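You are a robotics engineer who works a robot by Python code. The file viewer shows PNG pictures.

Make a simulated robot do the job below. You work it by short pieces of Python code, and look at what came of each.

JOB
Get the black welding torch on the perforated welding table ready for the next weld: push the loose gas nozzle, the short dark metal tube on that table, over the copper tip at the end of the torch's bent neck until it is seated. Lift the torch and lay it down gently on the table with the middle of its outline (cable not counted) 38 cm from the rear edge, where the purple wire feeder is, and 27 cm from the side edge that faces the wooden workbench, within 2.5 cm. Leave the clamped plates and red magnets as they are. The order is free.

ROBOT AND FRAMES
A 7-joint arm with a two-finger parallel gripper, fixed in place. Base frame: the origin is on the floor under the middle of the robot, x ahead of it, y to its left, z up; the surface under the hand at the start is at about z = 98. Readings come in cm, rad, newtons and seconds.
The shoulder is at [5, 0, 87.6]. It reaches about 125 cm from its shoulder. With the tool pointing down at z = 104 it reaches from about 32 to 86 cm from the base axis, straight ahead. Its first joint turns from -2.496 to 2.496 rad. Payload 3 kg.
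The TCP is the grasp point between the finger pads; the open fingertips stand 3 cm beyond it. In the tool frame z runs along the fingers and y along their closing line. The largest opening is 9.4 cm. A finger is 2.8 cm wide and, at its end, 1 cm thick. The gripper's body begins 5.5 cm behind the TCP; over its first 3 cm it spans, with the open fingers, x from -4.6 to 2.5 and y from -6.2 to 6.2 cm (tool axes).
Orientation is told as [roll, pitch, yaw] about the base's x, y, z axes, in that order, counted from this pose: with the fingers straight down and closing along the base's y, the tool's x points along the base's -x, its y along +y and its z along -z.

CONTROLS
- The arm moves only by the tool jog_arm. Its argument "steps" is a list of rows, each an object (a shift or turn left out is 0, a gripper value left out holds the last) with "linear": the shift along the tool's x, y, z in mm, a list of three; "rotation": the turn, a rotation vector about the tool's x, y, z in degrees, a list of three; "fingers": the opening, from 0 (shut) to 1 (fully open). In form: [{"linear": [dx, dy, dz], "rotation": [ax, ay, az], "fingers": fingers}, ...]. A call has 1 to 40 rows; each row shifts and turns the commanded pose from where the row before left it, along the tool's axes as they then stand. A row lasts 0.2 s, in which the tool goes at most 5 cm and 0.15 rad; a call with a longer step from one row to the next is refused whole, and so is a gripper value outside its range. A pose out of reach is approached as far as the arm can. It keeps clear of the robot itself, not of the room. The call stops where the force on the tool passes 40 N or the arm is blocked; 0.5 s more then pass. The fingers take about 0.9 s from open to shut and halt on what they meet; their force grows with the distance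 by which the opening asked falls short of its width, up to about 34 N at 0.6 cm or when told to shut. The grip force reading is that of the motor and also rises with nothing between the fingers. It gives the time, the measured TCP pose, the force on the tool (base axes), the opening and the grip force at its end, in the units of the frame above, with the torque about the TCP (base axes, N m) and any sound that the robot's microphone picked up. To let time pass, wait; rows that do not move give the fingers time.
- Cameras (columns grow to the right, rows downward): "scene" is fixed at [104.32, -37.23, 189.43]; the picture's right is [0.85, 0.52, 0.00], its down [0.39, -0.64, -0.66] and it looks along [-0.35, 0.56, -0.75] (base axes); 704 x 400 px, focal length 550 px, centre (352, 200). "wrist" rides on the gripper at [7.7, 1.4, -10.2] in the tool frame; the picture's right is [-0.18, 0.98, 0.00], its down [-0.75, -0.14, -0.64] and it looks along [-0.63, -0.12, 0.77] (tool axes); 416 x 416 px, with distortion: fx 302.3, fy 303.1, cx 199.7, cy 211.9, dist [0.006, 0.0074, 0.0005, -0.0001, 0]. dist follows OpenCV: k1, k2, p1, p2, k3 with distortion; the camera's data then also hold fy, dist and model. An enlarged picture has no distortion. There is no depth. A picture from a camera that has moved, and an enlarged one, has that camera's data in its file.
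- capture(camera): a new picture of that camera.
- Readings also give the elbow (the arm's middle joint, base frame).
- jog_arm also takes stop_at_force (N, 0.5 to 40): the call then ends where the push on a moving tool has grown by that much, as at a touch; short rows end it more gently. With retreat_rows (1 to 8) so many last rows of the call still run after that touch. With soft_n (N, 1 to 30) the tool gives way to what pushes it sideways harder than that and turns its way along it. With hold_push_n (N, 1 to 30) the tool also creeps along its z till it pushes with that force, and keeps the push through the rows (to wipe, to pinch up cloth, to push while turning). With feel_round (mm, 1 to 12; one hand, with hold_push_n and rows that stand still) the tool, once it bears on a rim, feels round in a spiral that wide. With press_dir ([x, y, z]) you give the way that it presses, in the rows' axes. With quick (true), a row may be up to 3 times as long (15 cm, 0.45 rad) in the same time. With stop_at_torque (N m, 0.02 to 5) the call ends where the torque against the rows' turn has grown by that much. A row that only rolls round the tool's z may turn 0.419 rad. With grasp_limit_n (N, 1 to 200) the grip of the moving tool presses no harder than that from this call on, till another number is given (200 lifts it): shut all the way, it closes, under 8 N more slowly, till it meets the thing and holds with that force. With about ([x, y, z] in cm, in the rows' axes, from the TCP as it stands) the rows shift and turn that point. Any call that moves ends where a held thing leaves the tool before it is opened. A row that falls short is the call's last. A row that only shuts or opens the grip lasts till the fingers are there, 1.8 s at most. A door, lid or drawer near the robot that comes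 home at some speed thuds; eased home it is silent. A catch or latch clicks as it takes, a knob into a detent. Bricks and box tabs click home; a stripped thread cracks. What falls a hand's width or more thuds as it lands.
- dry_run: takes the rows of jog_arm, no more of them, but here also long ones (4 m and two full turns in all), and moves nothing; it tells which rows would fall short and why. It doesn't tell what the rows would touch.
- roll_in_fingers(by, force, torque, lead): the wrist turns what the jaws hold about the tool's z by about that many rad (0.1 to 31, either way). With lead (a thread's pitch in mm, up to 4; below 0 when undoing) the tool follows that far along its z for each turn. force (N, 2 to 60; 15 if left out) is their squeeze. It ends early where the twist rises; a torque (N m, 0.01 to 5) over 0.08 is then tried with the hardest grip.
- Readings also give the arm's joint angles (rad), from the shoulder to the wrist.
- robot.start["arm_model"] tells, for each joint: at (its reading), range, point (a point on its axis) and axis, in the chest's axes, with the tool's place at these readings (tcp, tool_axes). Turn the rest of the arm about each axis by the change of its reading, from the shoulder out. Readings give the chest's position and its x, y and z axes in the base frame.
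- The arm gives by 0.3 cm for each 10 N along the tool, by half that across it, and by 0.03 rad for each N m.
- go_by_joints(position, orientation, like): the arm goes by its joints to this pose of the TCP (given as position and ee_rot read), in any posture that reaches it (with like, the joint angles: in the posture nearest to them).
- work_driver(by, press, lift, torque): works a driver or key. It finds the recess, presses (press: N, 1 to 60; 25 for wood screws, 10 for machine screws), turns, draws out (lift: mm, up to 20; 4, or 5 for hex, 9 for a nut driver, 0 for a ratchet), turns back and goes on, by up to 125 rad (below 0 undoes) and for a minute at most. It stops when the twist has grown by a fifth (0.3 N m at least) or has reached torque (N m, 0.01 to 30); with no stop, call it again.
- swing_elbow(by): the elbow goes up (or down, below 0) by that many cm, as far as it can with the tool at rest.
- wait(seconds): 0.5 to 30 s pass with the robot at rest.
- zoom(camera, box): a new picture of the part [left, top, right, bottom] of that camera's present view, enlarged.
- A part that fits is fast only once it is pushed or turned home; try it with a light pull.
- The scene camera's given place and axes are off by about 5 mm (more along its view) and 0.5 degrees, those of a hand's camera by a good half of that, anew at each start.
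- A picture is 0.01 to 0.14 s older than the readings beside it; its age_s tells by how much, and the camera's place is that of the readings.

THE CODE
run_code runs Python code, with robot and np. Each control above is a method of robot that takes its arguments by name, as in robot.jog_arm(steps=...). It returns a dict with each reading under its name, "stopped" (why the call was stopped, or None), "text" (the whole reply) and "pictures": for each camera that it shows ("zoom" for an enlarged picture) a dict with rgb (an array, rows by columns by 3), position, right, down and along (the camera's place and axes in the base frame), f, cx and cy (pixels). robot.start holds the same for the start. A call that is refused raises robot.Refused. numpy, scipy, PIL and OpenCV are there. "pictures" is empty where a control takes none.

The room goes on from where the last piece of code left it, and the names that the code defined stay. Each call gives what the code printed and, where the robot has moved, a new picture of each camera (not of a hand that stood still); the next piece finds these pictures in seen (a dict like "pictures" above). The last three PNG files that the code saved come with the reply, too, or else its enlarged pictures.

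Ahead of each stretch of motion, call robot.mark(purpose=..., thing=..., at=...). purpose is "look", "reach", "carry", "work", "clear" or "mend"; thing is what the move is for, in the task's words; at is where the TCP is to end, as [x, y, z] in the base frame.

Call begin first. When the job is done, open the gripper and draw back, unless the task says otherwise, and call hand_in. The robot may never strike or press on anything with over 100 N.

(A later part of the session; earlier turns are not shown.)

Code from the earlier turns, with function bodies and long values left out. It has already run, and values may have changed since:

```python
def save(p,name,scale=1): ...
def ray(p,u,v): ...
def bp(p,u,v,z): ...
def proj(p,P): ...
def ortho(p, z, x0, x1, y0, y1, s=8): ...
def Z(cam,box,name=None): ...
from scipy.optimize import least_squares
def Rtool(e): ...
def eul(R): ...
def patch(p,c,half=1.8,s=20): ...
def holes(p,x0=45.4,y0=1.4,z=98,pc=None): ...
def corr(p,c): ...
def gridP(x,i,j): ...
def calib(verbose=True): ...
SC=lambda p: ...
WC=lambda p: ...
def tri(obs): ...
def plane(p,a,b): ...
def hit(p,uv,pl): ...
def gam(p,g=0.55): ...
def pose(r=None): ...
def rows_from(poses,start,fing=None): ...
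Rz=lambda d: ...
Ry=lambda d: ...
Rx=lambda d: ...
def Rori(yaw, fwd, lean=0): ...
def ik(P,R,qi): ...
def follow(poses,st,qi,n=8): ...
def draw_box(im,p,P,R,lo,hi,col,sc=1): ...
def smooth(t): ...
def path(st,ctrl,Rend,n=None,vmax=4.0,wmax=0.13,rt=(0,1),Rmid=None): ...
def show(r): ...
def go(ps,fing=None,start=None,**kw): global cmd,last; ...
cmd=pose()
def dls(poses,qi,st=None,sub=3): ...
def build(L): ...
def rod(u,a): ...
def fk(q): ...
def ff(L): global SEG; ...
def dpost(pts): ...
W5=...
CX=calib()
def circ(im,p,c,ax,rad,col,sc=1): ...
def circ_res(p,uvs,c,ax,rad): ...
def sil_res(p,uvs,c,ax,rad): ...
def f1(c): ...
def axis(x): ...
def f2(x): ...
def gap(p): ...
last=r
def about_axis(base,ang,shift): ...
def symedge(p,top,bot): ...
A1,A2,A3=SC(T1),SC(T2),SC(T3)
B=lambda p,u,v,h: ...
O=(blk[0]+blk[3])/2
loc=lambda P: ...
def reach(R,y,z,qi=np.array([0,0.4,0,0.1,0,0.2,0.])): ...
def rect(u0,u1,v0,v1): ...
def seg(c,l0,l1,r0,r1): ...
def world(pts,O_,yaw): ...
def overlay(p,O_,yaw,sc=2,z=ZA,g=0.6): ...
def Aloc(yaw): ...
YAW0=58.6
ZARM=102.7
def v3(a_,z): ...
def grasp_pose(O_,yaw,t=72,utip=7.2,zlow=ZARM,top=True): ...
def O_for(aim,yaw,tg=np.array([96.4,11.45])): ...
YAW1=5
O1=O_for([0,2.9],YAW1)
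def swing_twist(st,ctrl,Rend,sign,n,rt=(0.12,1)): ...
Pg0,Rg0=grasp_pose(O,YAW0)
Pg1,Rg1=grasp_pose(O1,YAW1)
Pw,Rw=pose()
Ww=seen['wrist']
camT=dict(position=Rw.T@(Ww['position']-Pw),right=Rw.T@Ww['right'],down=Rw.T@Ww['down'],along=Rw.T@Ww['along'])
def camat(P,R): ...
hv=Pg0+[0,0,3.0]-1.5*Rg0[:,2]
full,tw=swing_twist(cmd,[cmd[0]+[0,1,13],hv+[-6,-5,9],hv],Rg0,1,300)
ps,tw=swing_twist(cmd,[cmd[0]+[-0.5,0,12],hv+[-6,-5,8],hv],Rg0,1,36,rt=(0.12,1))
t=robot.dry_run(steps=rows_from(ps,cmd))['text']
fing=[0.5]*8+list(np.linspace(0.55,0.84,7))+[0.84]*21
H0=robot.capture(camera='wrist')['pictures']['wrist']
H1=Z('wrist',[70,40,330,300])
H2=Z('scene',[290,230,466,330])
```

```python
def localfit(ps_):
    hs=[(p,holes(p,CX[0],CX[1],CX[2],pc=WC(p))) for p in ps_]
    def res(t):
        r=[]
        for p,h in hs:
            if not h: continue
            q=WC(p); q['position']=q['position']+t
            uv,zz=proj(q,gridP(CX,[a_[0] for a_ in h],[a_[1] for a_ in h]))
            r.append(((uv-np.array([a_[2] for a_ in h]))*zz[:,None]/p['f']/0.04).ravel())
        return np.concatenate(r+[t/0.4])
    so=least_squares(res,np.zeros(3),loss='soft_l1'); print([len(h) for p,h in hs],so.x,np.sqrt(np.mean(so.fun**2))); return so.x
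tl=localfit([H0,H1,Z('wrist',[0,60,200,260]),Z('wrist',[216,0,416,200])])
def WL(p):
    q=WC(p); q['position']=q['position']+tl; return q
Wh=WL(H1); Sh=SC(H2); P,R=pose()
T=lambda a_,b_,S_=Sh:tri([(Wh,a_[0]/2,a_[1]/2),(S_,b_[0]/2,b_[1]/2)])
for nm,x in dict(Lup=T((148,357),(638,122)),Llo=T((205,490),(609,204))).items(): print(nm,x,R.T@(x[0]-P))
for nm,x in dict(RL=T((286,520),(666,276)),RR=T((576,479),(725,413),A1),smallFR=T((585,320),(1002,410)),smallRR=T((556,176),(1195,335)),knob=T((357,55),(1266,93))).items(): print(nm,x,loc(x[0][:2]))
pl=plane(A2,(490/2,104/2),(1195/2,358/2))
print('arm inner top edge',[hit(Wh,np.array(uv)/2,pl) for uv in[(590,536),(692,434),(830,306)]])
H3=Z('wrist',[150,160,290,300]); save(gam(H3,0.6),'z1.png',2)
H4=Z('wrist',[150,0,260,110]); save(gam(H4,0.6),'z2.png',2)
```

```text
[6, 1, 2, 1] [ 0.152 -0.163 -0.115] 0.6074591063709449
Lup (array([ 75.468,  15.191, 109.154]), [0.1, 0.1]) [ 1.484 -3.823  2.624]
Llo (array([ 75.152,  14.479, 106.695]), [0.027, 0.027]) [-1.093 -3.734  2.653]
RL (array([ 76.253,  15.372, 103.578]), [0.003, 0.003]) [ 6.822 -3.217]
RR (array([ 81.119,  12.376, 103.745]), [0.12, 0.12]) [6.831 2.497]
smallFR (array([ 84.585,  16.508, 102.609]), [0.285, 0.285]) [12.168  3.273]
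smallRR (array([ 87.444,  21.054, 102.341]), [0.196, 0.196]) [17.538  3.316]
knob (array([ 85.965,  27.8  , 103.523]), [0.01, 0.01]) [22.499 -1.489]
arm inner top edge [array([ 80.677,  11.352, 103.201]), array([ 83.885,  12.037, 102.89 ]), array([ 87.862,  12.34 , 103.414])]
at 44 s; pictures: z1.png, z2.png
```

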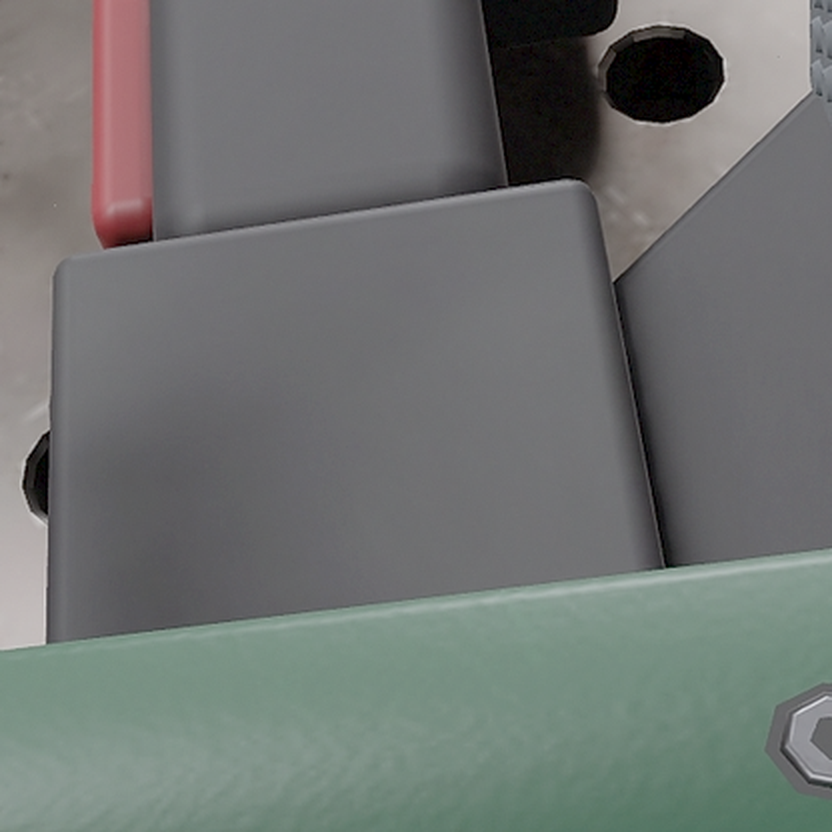

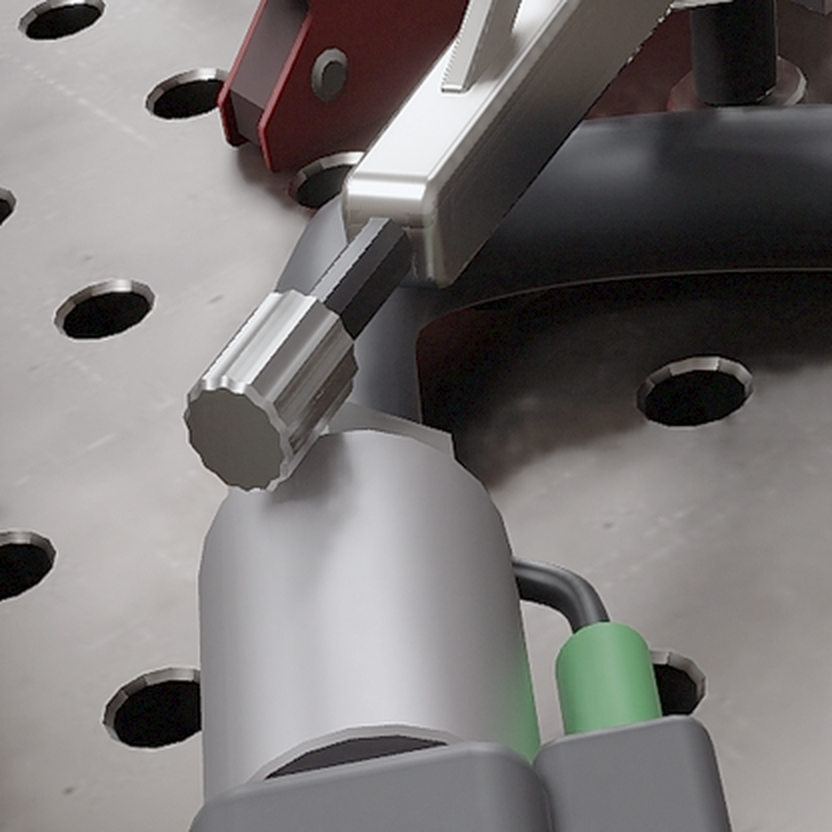

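```python
xr=hit(Wh,(693/2,257/2),(R[:,0],R[:,0]@P+1.484)); print('right finger',R.T@(xr-P))
O=world([0.05,-0.36],O,58.4); YAW0=58.4; U3=v3(world([1,0],np.zeros(2),YAW0),0); V3=v3(world([0,1],np.zeros(2),YAW0),0); print(O)
d=1.5*U3-0.6*V3
robot.mark(purpose='reach',thing='welding torch',at=[float(v) for v in P+d+[0,0,-4.0]])
r=robot.swing_elbow(by=3); last=r; show(r)
print(dpost(fk(np.array(last['joint angles']))[2]))
c0,Rc=cmd
zs=[0.3,0.8,1.3,1.8,2.3,2.75,3.15,3.45,3.65,3.8,3.92,4.02,4.12,4.22,4.32,4.42]
ps=[(c0+d*smooth(min(1,z/3.0))+[0,0,-z],Rc) for z in zs]
r=go(ps,[0.76]*len(ps),stop_at_force=3.5)
print(pose()[0]-P)
H5=Z('wrist',[70,40,330,300]); save(gam(H5,0.6),'z1.png',2)
H6=Z('scene',[310,255,427,322]); save(gam(H6,0.6),'z2.png',2)
```

```text
right finger [1.484 4.278 2.677]
[75.123  8.109]
{'stopped': None, 'time': 45.4, 'position': [77.19, 10.65, 108.6], 'ee_rot': [0.022, 1.256, -2.104], 'contact_force': [-0.2, 0.0, -0.5], 'wrist_torque': [0.01, 0.02, -0.03], 'opening': 7.93, 'gripper_force': 0.1, 'joint angles': [0.122, 0.201, 0.117, 0.433, 1.398, 0.335, 0.86], 'elbow': [45.08, -11.11, 133.73]}
13.337418137249845
{'stopped': "stopped in row 16: the force on the tool changed by as much as was asked; the commanded pose now lies on the row's line, as far along as the tool got", 'time': 49.1, 'position': [77.56, 12.17, 104.53], 'ee_rot': [0.0, 1.26, -2.122], 'contact_force': [0.0, 0.2, 0.7], 'wrist_torque': [0.02, -0.06, 0.02], 'opening': 7.1, 'gripper_force': 0.1, 'joint angles': [0.087, 0.22, 0.129, 0.44, 1.456, 0.328, 0.759], 'elbow': [47.05, -10.67, 130.89]}
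["joints allow a turn about the tool's z of: [2.094, -4.189]", "stopped in row 16: the force on the tool changed by as much as was asked; the commanded pose now lies on the row's line, as far along as the tool got"]
err [ 0.135 -0.161  0.528] [ 0.164 -0.101 -0.182]
[ 0.38  1.5  -4.05]
at 49 s; pictures: scene, wrist, z1.png, z2.png
```

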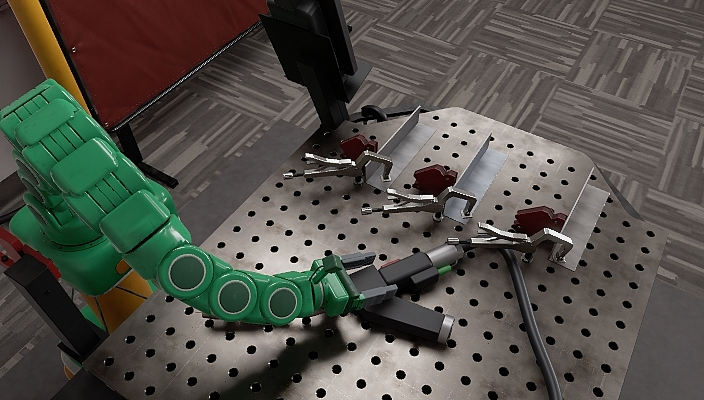

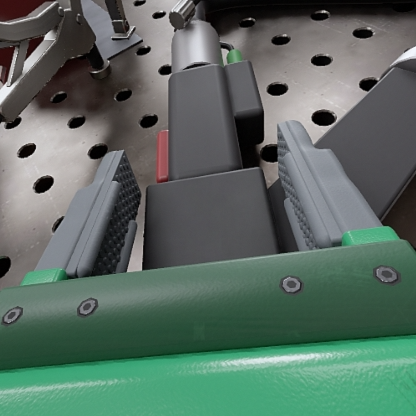

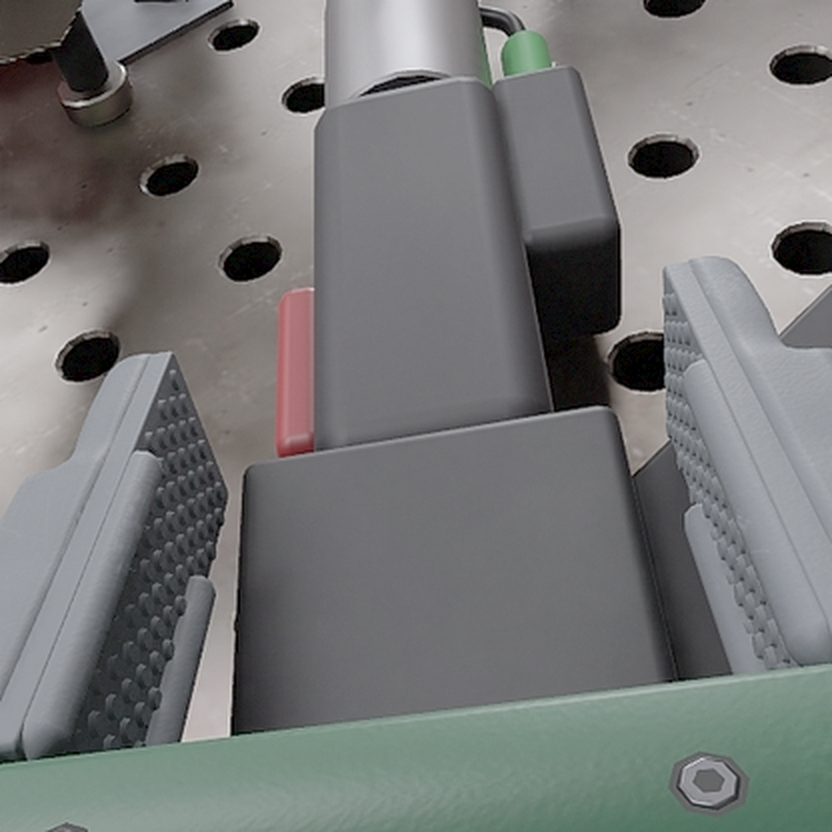

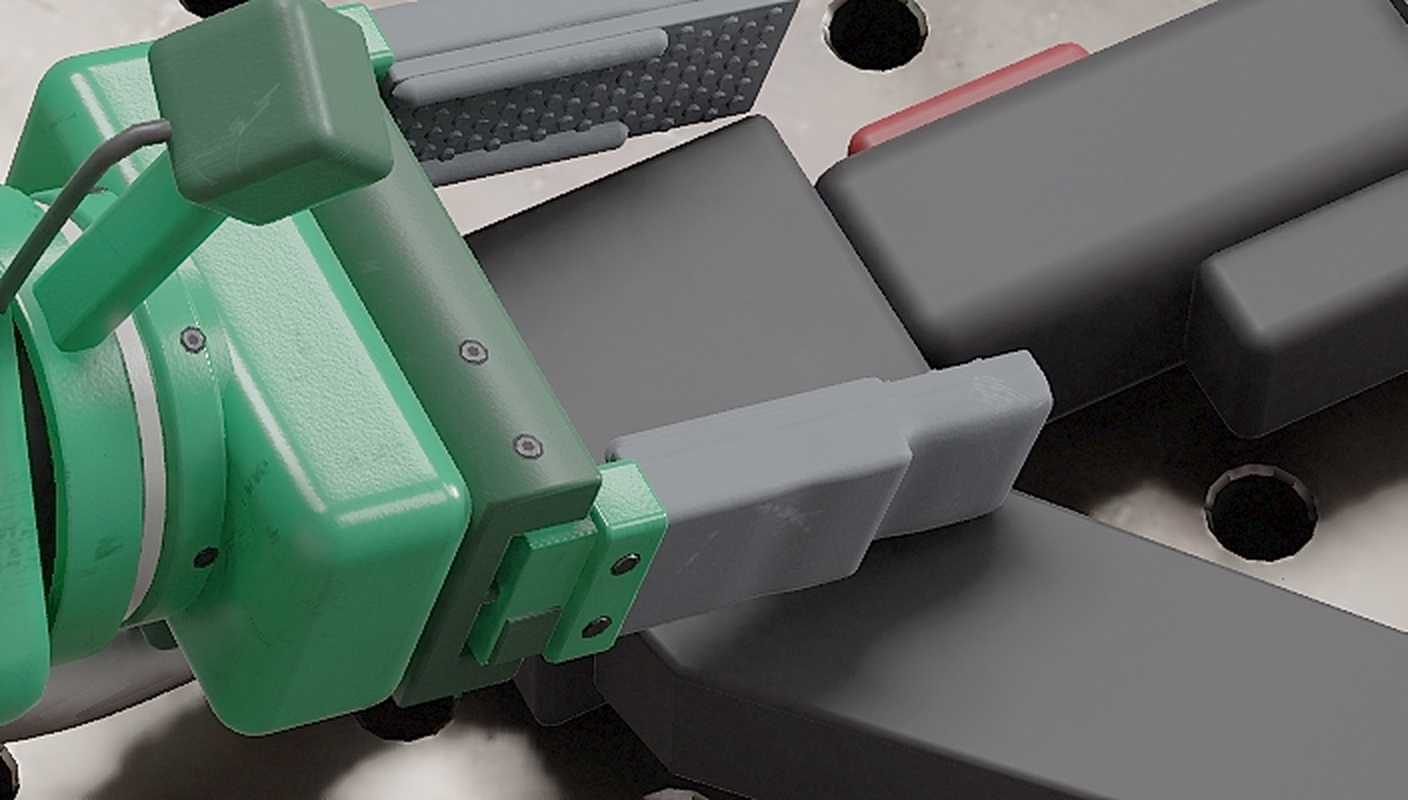

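```python
r=go([cmd],[0.0])
H7=Z('wrist',[70,40,330,300]); save(gam(H7,0.6),'z1.png',2)
H7f=robot.capture(camera='wrist')['pictures']['wrist']
H8=Z('scene',[400,215,517,282],'z2.png')
Pgr,Rgr=pose()
```

```text
{'stopped': None, 'time': 50.2, 'position': [77.59, 12.44, 104.62], 'ee_rot': [0.004, 1.265, -2.118], 'contact_force': [-1.6, 1.9, 8.7], 'wrist_torque': [0.14, 0.25, 0.27], 'opening': 5.99, 'gripper_force': 33.8, 'joint angles': [0.087, 0.22, 0.129, 0.44, 1.454, 0.33, 0.761], 'elbow': [46.97, -10.84, 130.73]}
['mean force: [-1.81, 1.68, 5.34]', "joints allow a turn about the tool's z of: [2.094, -4.189]"]
err [0.03 0.27 0.09] [ 0.208 -0.209  0.011]
at 50 s; pictures: scene, wrist, z1.png, z2.png
```

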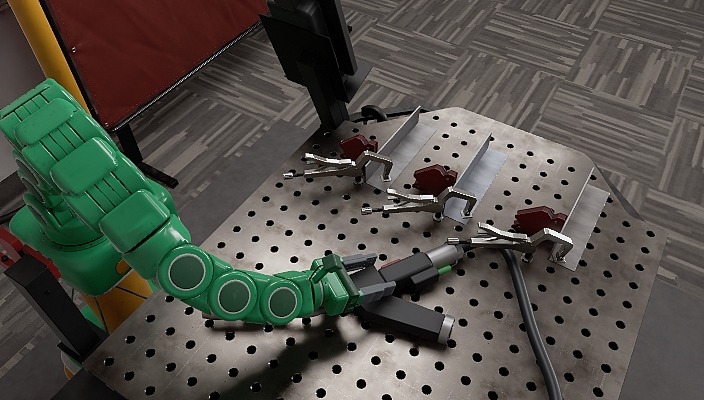

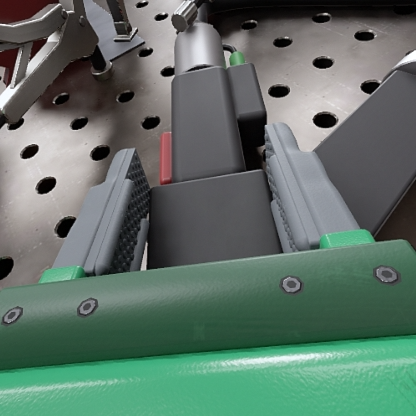

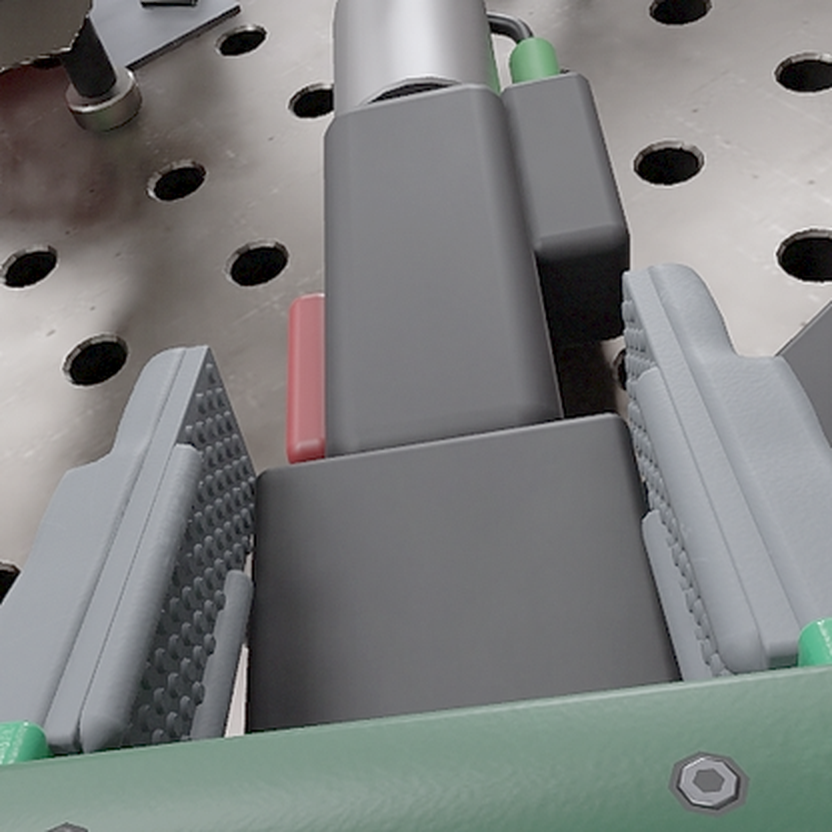

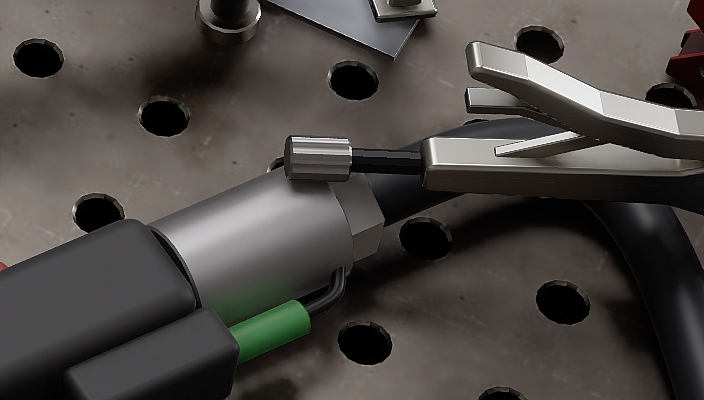

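```python
L1=Z('wrist',[115,175,185,245]); save(gam(L1,0.55),'z1.png',2)
L2=Z('wrist',[235,155,305,225]); save(gam(L2,0.55),'z2.png',2)
L3=Z('scene',[310,250,427,317]); save(gam(L3,0.55),'z3.png',2)
q=WL(H7)
for uv in [(256,485),(247,725),(628,425),(680,675)]: print(Rgr.T@(bp(q,uv[0]/2,uv[1]/2,103.5)-Pgr))
```

```text
[-0.621 -2.604  1.744]
[-1.808 -2.562 -2.017]
[-0.609  3.075  1.802]
[-1.822  3.049 -2.04 ]
at 50 s; pictures: z1.png, z2.png, z3.png
```

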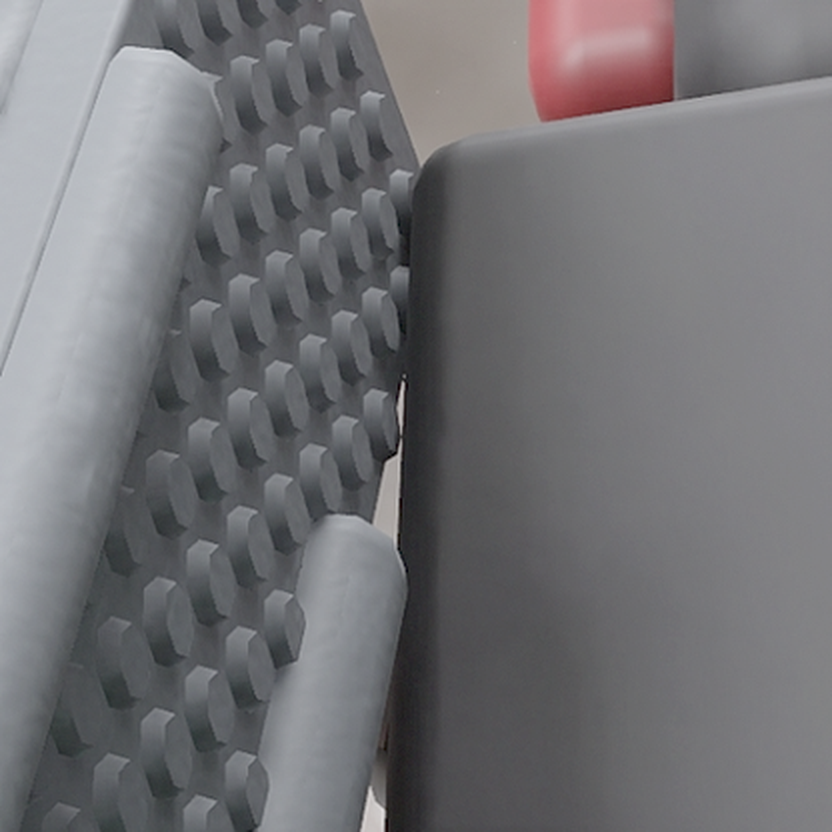

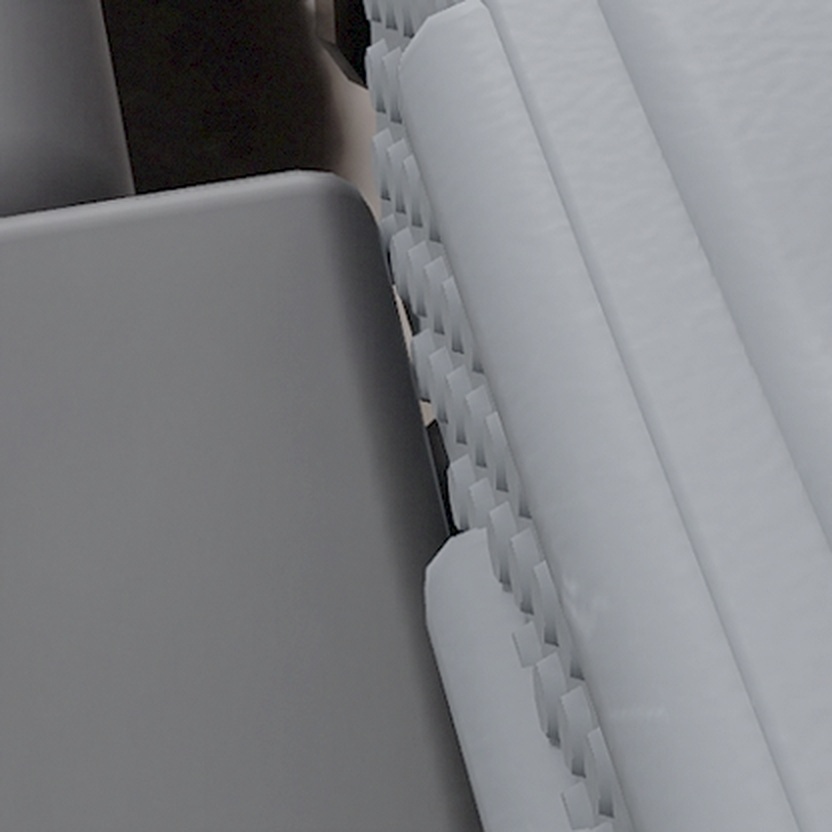

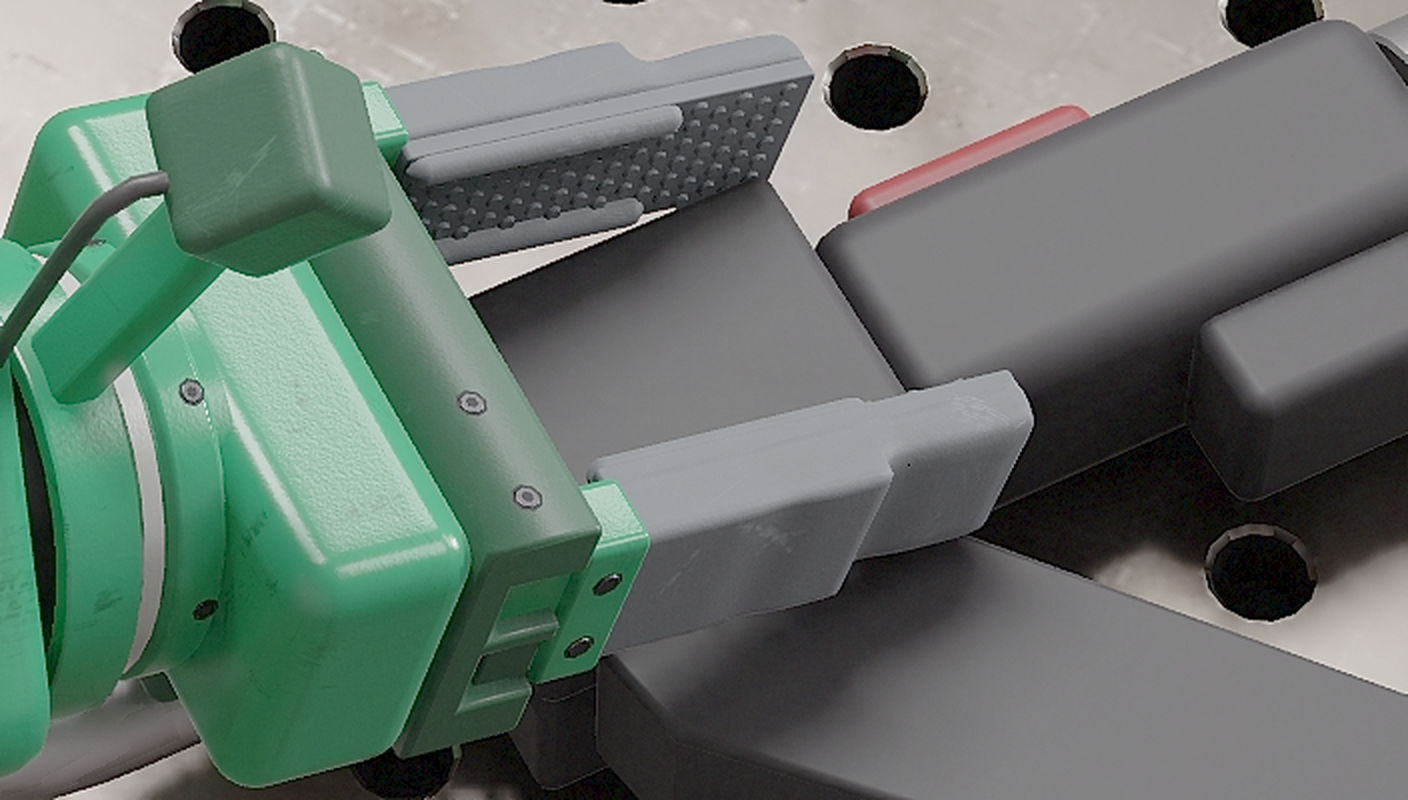

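```python
ct=np.array([-1.25,0,2.85])
c0,Rc=cmd; corner=c0+Rc@ct
def pitch_pose(ang,sh):
    Q=rod(-V3,np.radians(ang))@Rc
    return corner+sh-Q@ct,Q
print(pitch_pose(15,np.zeros(3))[1][:,2])
ps=[pitch_pose(15.3*smooth(t),(-0.8*U3-0.05*V3)*smooth(t)+np.array([0,0,0.45*min(1,2.5*t)])) for t in np.linspace(0,1,6)[1:]]
robot.mark(purpose='mend',thing='welding torch',at=[float(v) for v in ps[-1][0]-[0,0,0.45]])
r=go([cmd]+ps,[0.76]*6)
c1=cmd[0].copy()
r=go([(c1-[0,0,z],cmd[1]) for z in np.arange(0.12,0.97,0.12)],stop_at_force=3)
print('corner',pose()[0]+pose()[1]@ct-corner)
H9=Z('wrist',[70,40,330,300]); save(gam(H9,0.6),'z1.png',2)
L3=Z('scene',[310,250,427,317]); save(gam(L3,0.55),'z3.png',2)
```

```text
[ 0.44   0.716 -0.542]
{'stopped': None, 'time': 52.6, 'position': [77.23, 12.08, 105.31], 'ee_rot': [0.004, 0.994, -2.123], 'contact_force': [0.5, -0.1, 0.0], 'wrist_torque': [-0.02, 0.0, 0.0], 'opening': 7.19, 'gripper_force': 0.0, 'joint angles': [0.162, 0.197, -0.03, 0.412, 1.342, 0.316, 1.11], 'elbow': [46.06, -5.19, 135.51]}
["joints allow a turn about the tool's z of: [1.745, -4.712]"]
err [-0.197  0.031 -0.212] [-0.018 -0.142 -0.249]
{'stopped': "stopped in row 7: the force on the tool changed by as much as was asked; the commanded pose now lies on the row's line, as far along as the tool got", 'time': 54.4, 'position': [77.49, 12.14, 105.03], 'ee_rot': [0.004, 0.994, -2.12], 'contact_force': [-0.5, -0.7, 1.0], 'wrist_torque': [-0.01, 0.01, -0.02], 'opening': 7.19, 'gripper_force': 0.1, 'joint angles': [0.159, 0.199, -0.026, 0.412, 1.344, 0.314, 1.101], 'elbow': [46.05, -5.19, 135.39]}
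["joints allow a turn about the tool's z of: [1.92, -4.712]", "stopped in row 7: the force on the tool changed by as much as was asked; the commanded pose now lies on the row's line, as far along as the tool got"]
err [0.063 0.091 0.468] [-0.017 -0.142 -0.077]
corner [-0.39  -0.566 -0.04 ]
at 54 s; pictures: scene, wrist, z1.png, z3.png
```

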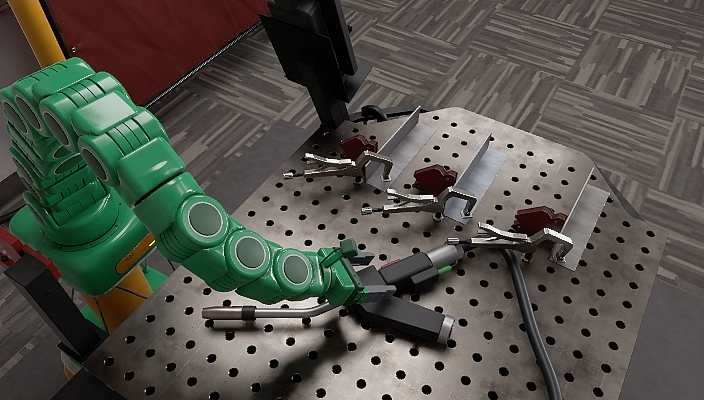

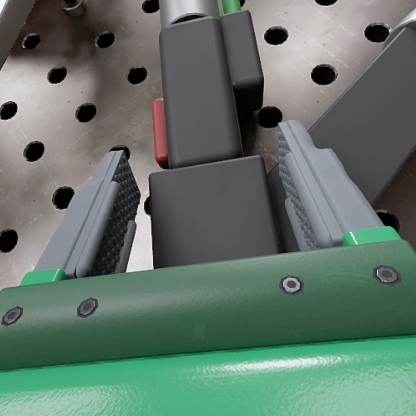

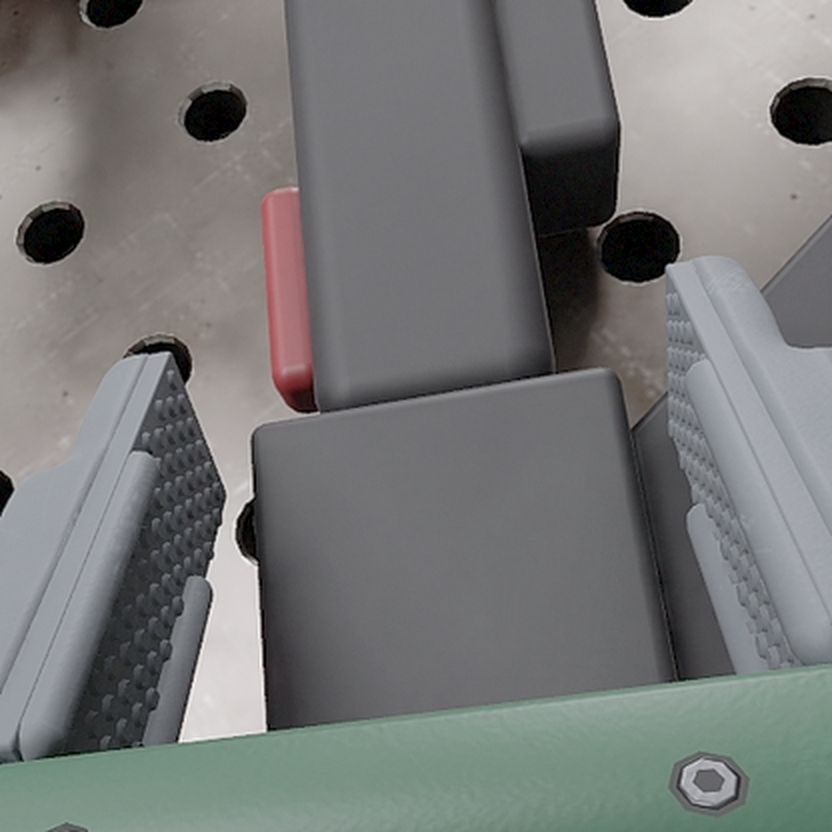

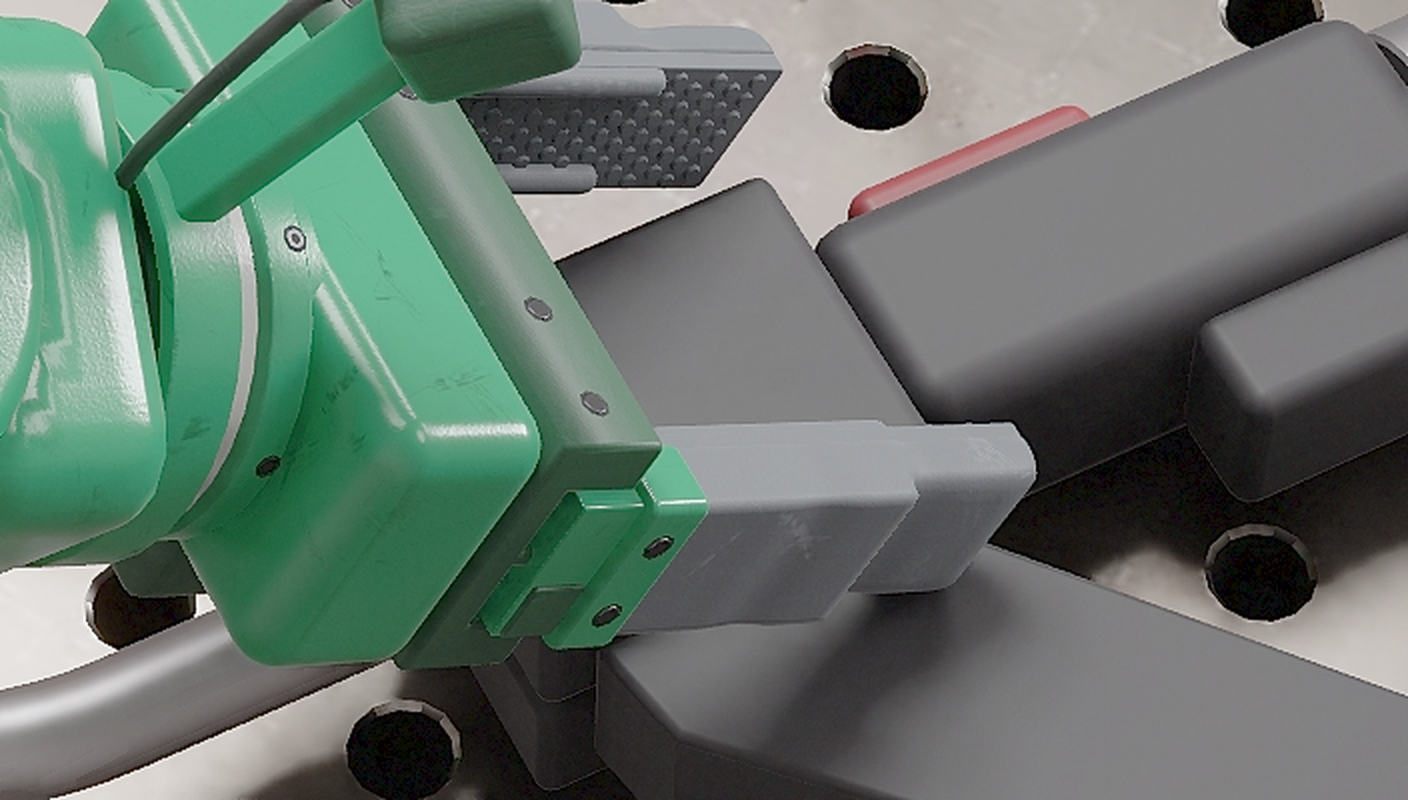

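```python
r=go([(cmd[0]+0.08*V3+[0,0,-0.02],cmd[1])]*4,[0.0]*4)
L1=Z('wrist',[115,165,185,235]); save(gam(L1,0.55),'z1.png',2)
L2=Z('wrist',[235,145,305,215]); save(gam(L2,0.55),'z2.png',2)
H10=Z('wrist',[70,40,330,300]); save(gam(H10,0.6),'z3.png',2)
Pgr,Rgr=pose()
```

```text
{'stopped': None, 'time': 55.6, 'position': [77.49, 12.14, 105.04], 'ee_rot': [0.004, 0.997, -2.118], 'contact_force': [0.6, 1.1, 2.0], 'wrist_torque': [0.06, -0.23, 0.19], 'opening': 5.97, 'gripper_force': 34.5, 'joint angles': [0.161, 0.199, -0.026, 0.412, 1.342, 0.314, 1.103], 'elbow': [46.23, -5.2, 135.26]}
['mean force: [-0.25, 0.39, 3.16]', "joints allow a turn about the tool's z of: [1.92, -4.712]"]
err [-0.068  0.042  0.03 ] [ 0.147 -0.09   0.115]
at 56 s; pictures: scene, wrist, z1.png, z2.png, z3.png
```

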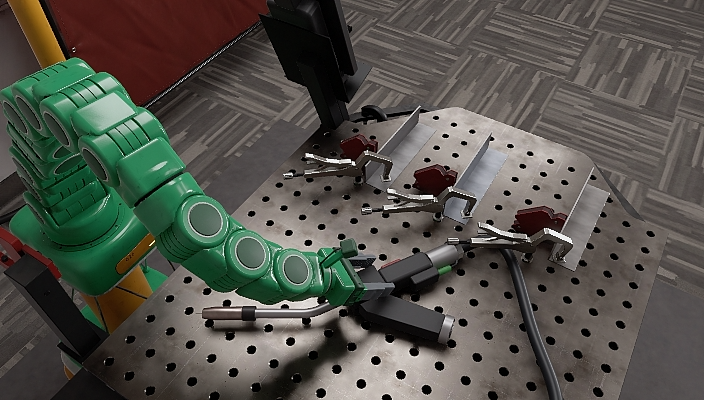

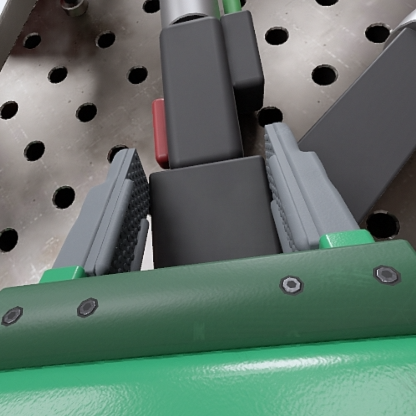

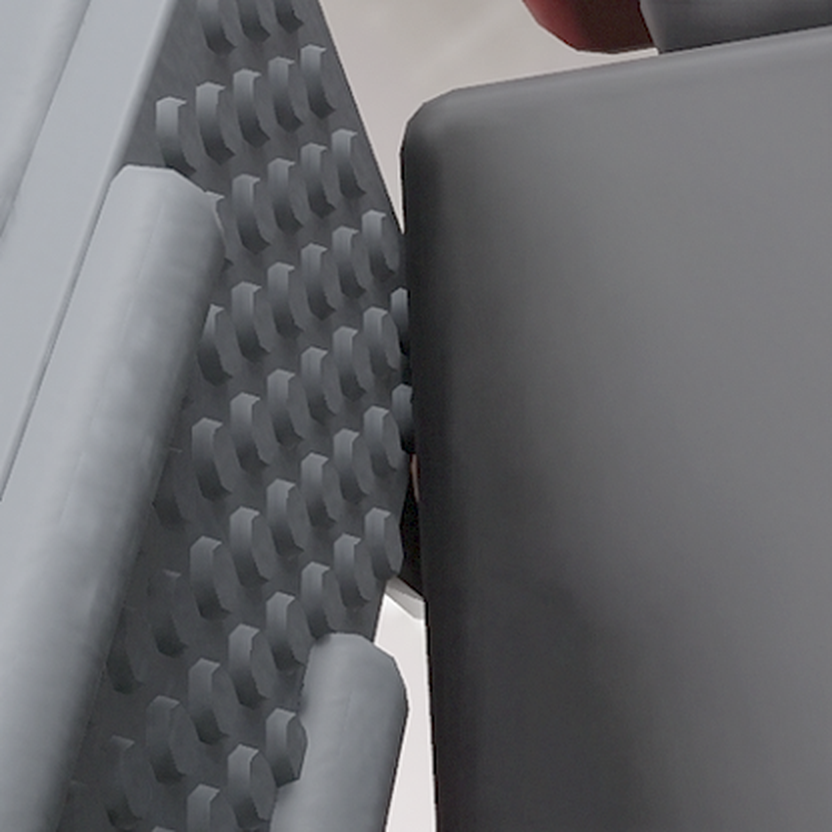

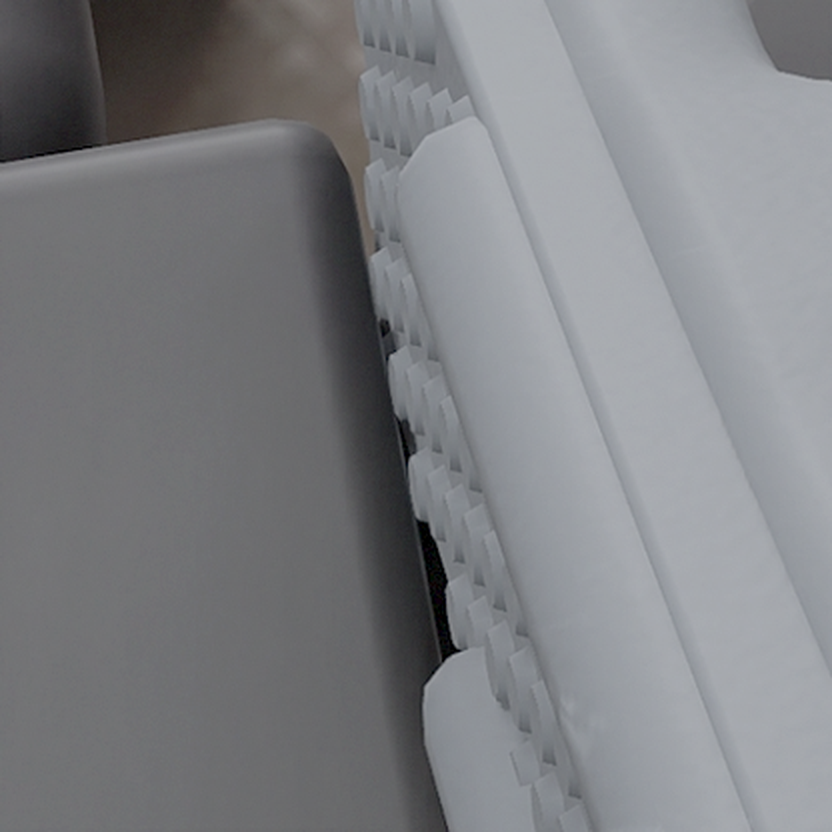

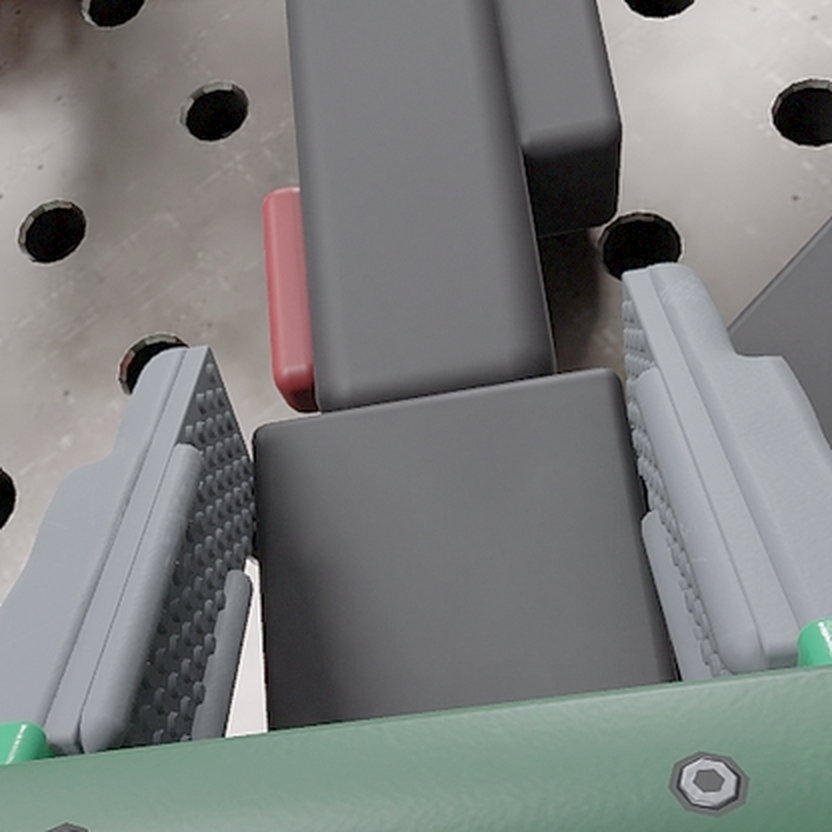

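```python
cg,Rcg=cmd[0].copy(),cmd[1].copy()
piv=cg+Rcg@np.array([-1,0,2.3])
def carry_pose(dyaw,sh):
    Q=Rz(dyaw); return piv+sh+Q@(cg-piv),Q@Rcg
key=[(0,0,0.2),(0,0,0.4),(-0.5,0.1,0.5),(-1.5,0.25,0.55),(-3,0.42,0.6),(-5,0.58,0.65),(-7.5,0.72,0.75),(-10,0.84,0.95),(-12.3,0.92,1.25),(-14,0.97,1.55),(-15,1,1.8)]
ps=[carry_pose(a_,k*(-1.2*U3+1.8*V3)+[0,0,z]) for a_,k,z in key]
robot.mark(purpose='carry',thing='welding torch',at=[100.8,14.8,105.0])
r=go(ps+[ps[-1]]*2)
H11=Z('wrist',[70,40,330,300]); save(gam(H11,0.6),'z1.png',2)
Za=Z('scene',[170,200,560,400]); save(gam(Za,0.7),'z2.png',2)
```

```text
{'stopped': None, 'time': 58.3, 'position': [78.21, 10.35, 106.8], 'ee_rot': [0.001, 0.995, -2.381], 'contact_force': [0.1, -0.1, 0.7], 'wrist_torque': [-0.04, 0.02, -0.03], 'opening': 6.25, 'gripper_force': 0.0, 'joint angles': [0.075, 0.168, 0.037, 0.445, 1.428, 0.218, 1.121], 'elbow': [43.25, -4.96, 137.48]}
['mean force: [-0.11, 0.22, -0.19]', "joints allow a turn about the tool's z of: [1.745, -5.236]"]
err [ 0.027 -0.012 -0.01 ] [0.107 0.023 0.19 ]
at 59 s; pictures: scene, wrist, z1.png, z2.png
```

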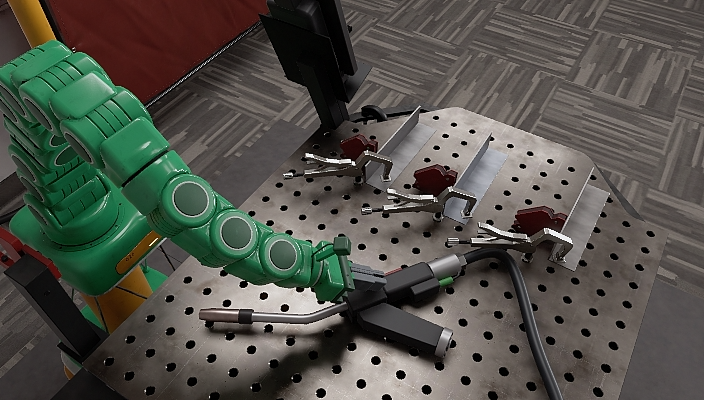

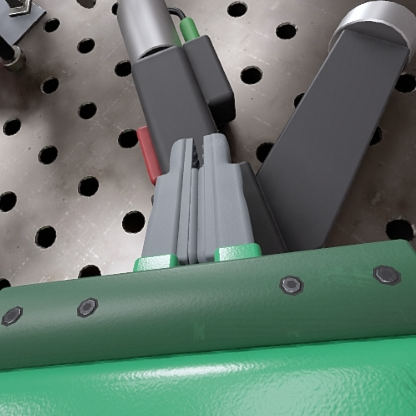

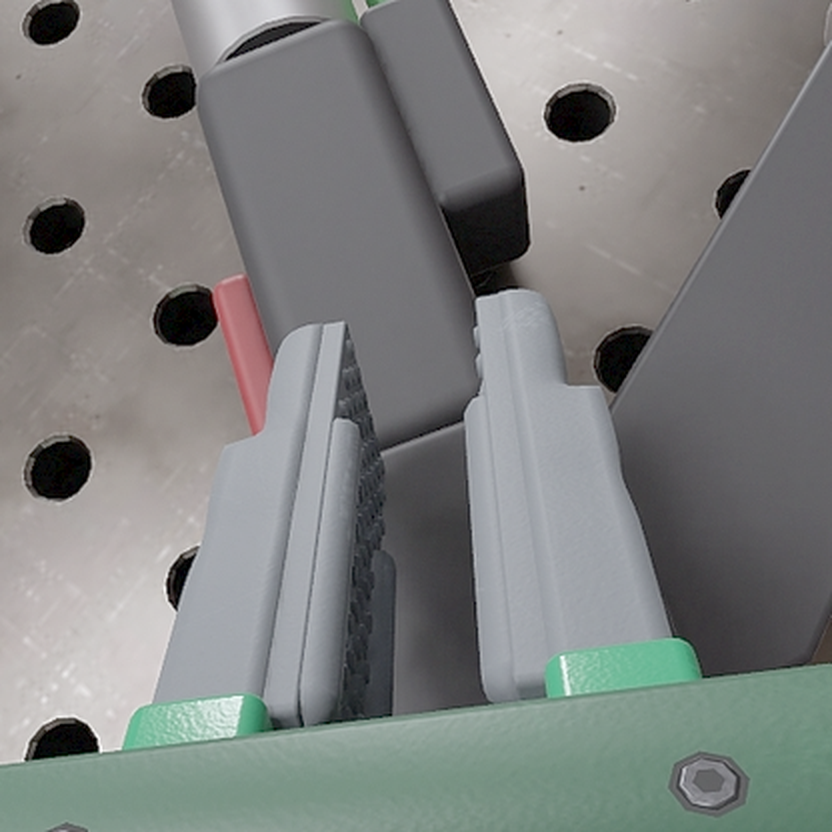

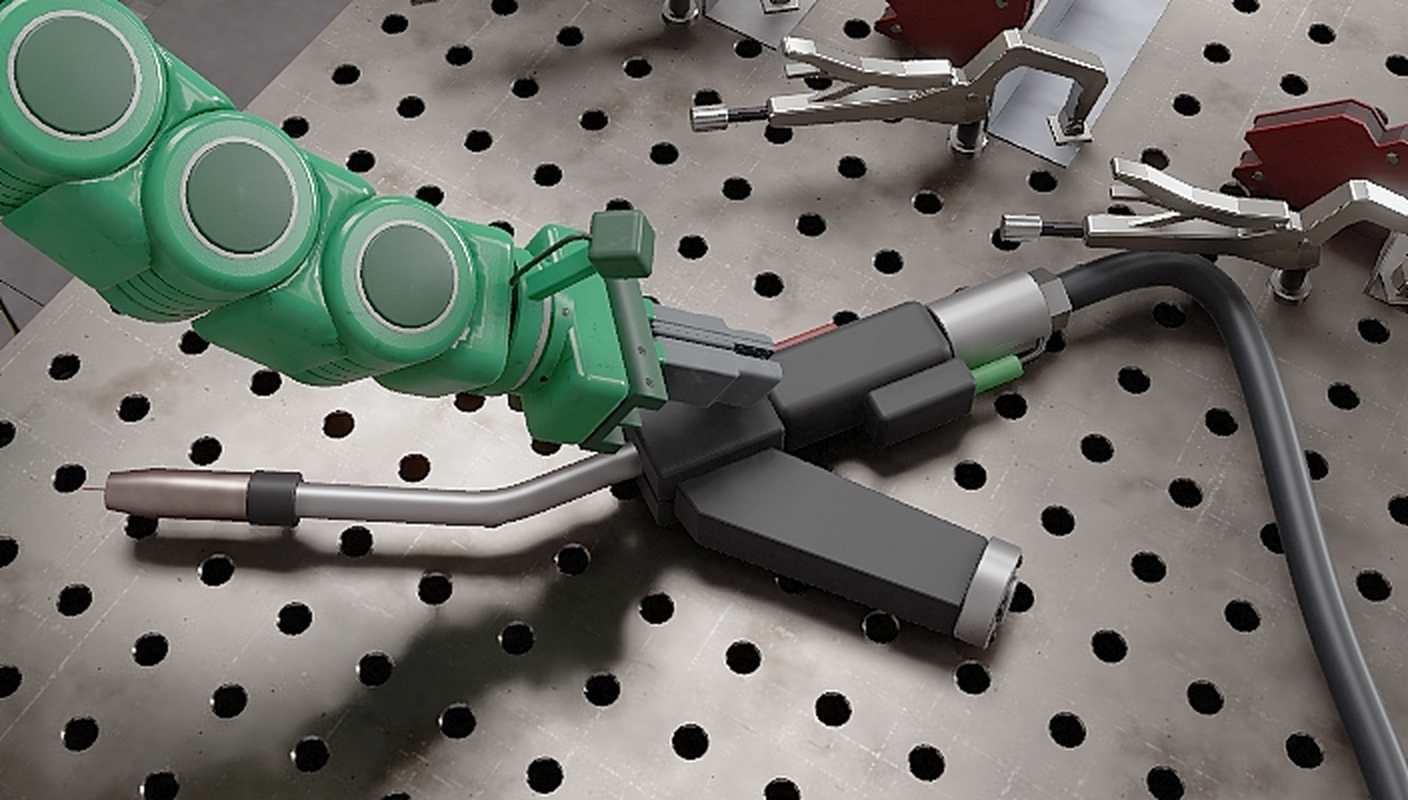

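```python
N1=Z('scene',[345,295,462,362]); save(gam(N1,0.55),'z1.png',2)
N2=Z('scene',[180,280,297,347]); save(gam(N2,0.7),'z2.png',2)
N3=Z('scene',[400,235,517,302]); save(gam(N3,0.6),'z3.png',2)
print(last['text'])
```

```text
time: 58.3
position: [78.21, 10.35, 106.8]
ee_rot: [0.001, 0.995, -2.381]
contact_force: [0.1, -0.1, 0.7]
mean force: [-0.11, 0.22, -0.19]
wrist_torque: [-0.04, 0.02, -0.03]
opening: 6.25
gripper_force: 0.0
joint angles: [0.075, 0.168, 0.037, 0.445, 1.428, 0.218, 1.121]
elbow: [43.25, -4.96, 137.48]
joints allow a turn about the tool's z of: [1.745, -5.236]
chest position: [0.02, 0.08, 96.38]
chest axes: [[1.0, -0.0004, -0.0001], [0.0004, 1.0, 0.0], [0.0001, 0.0, 1.0]]
at 59 s; pictures: z1.png, z2.png, z3.png
```

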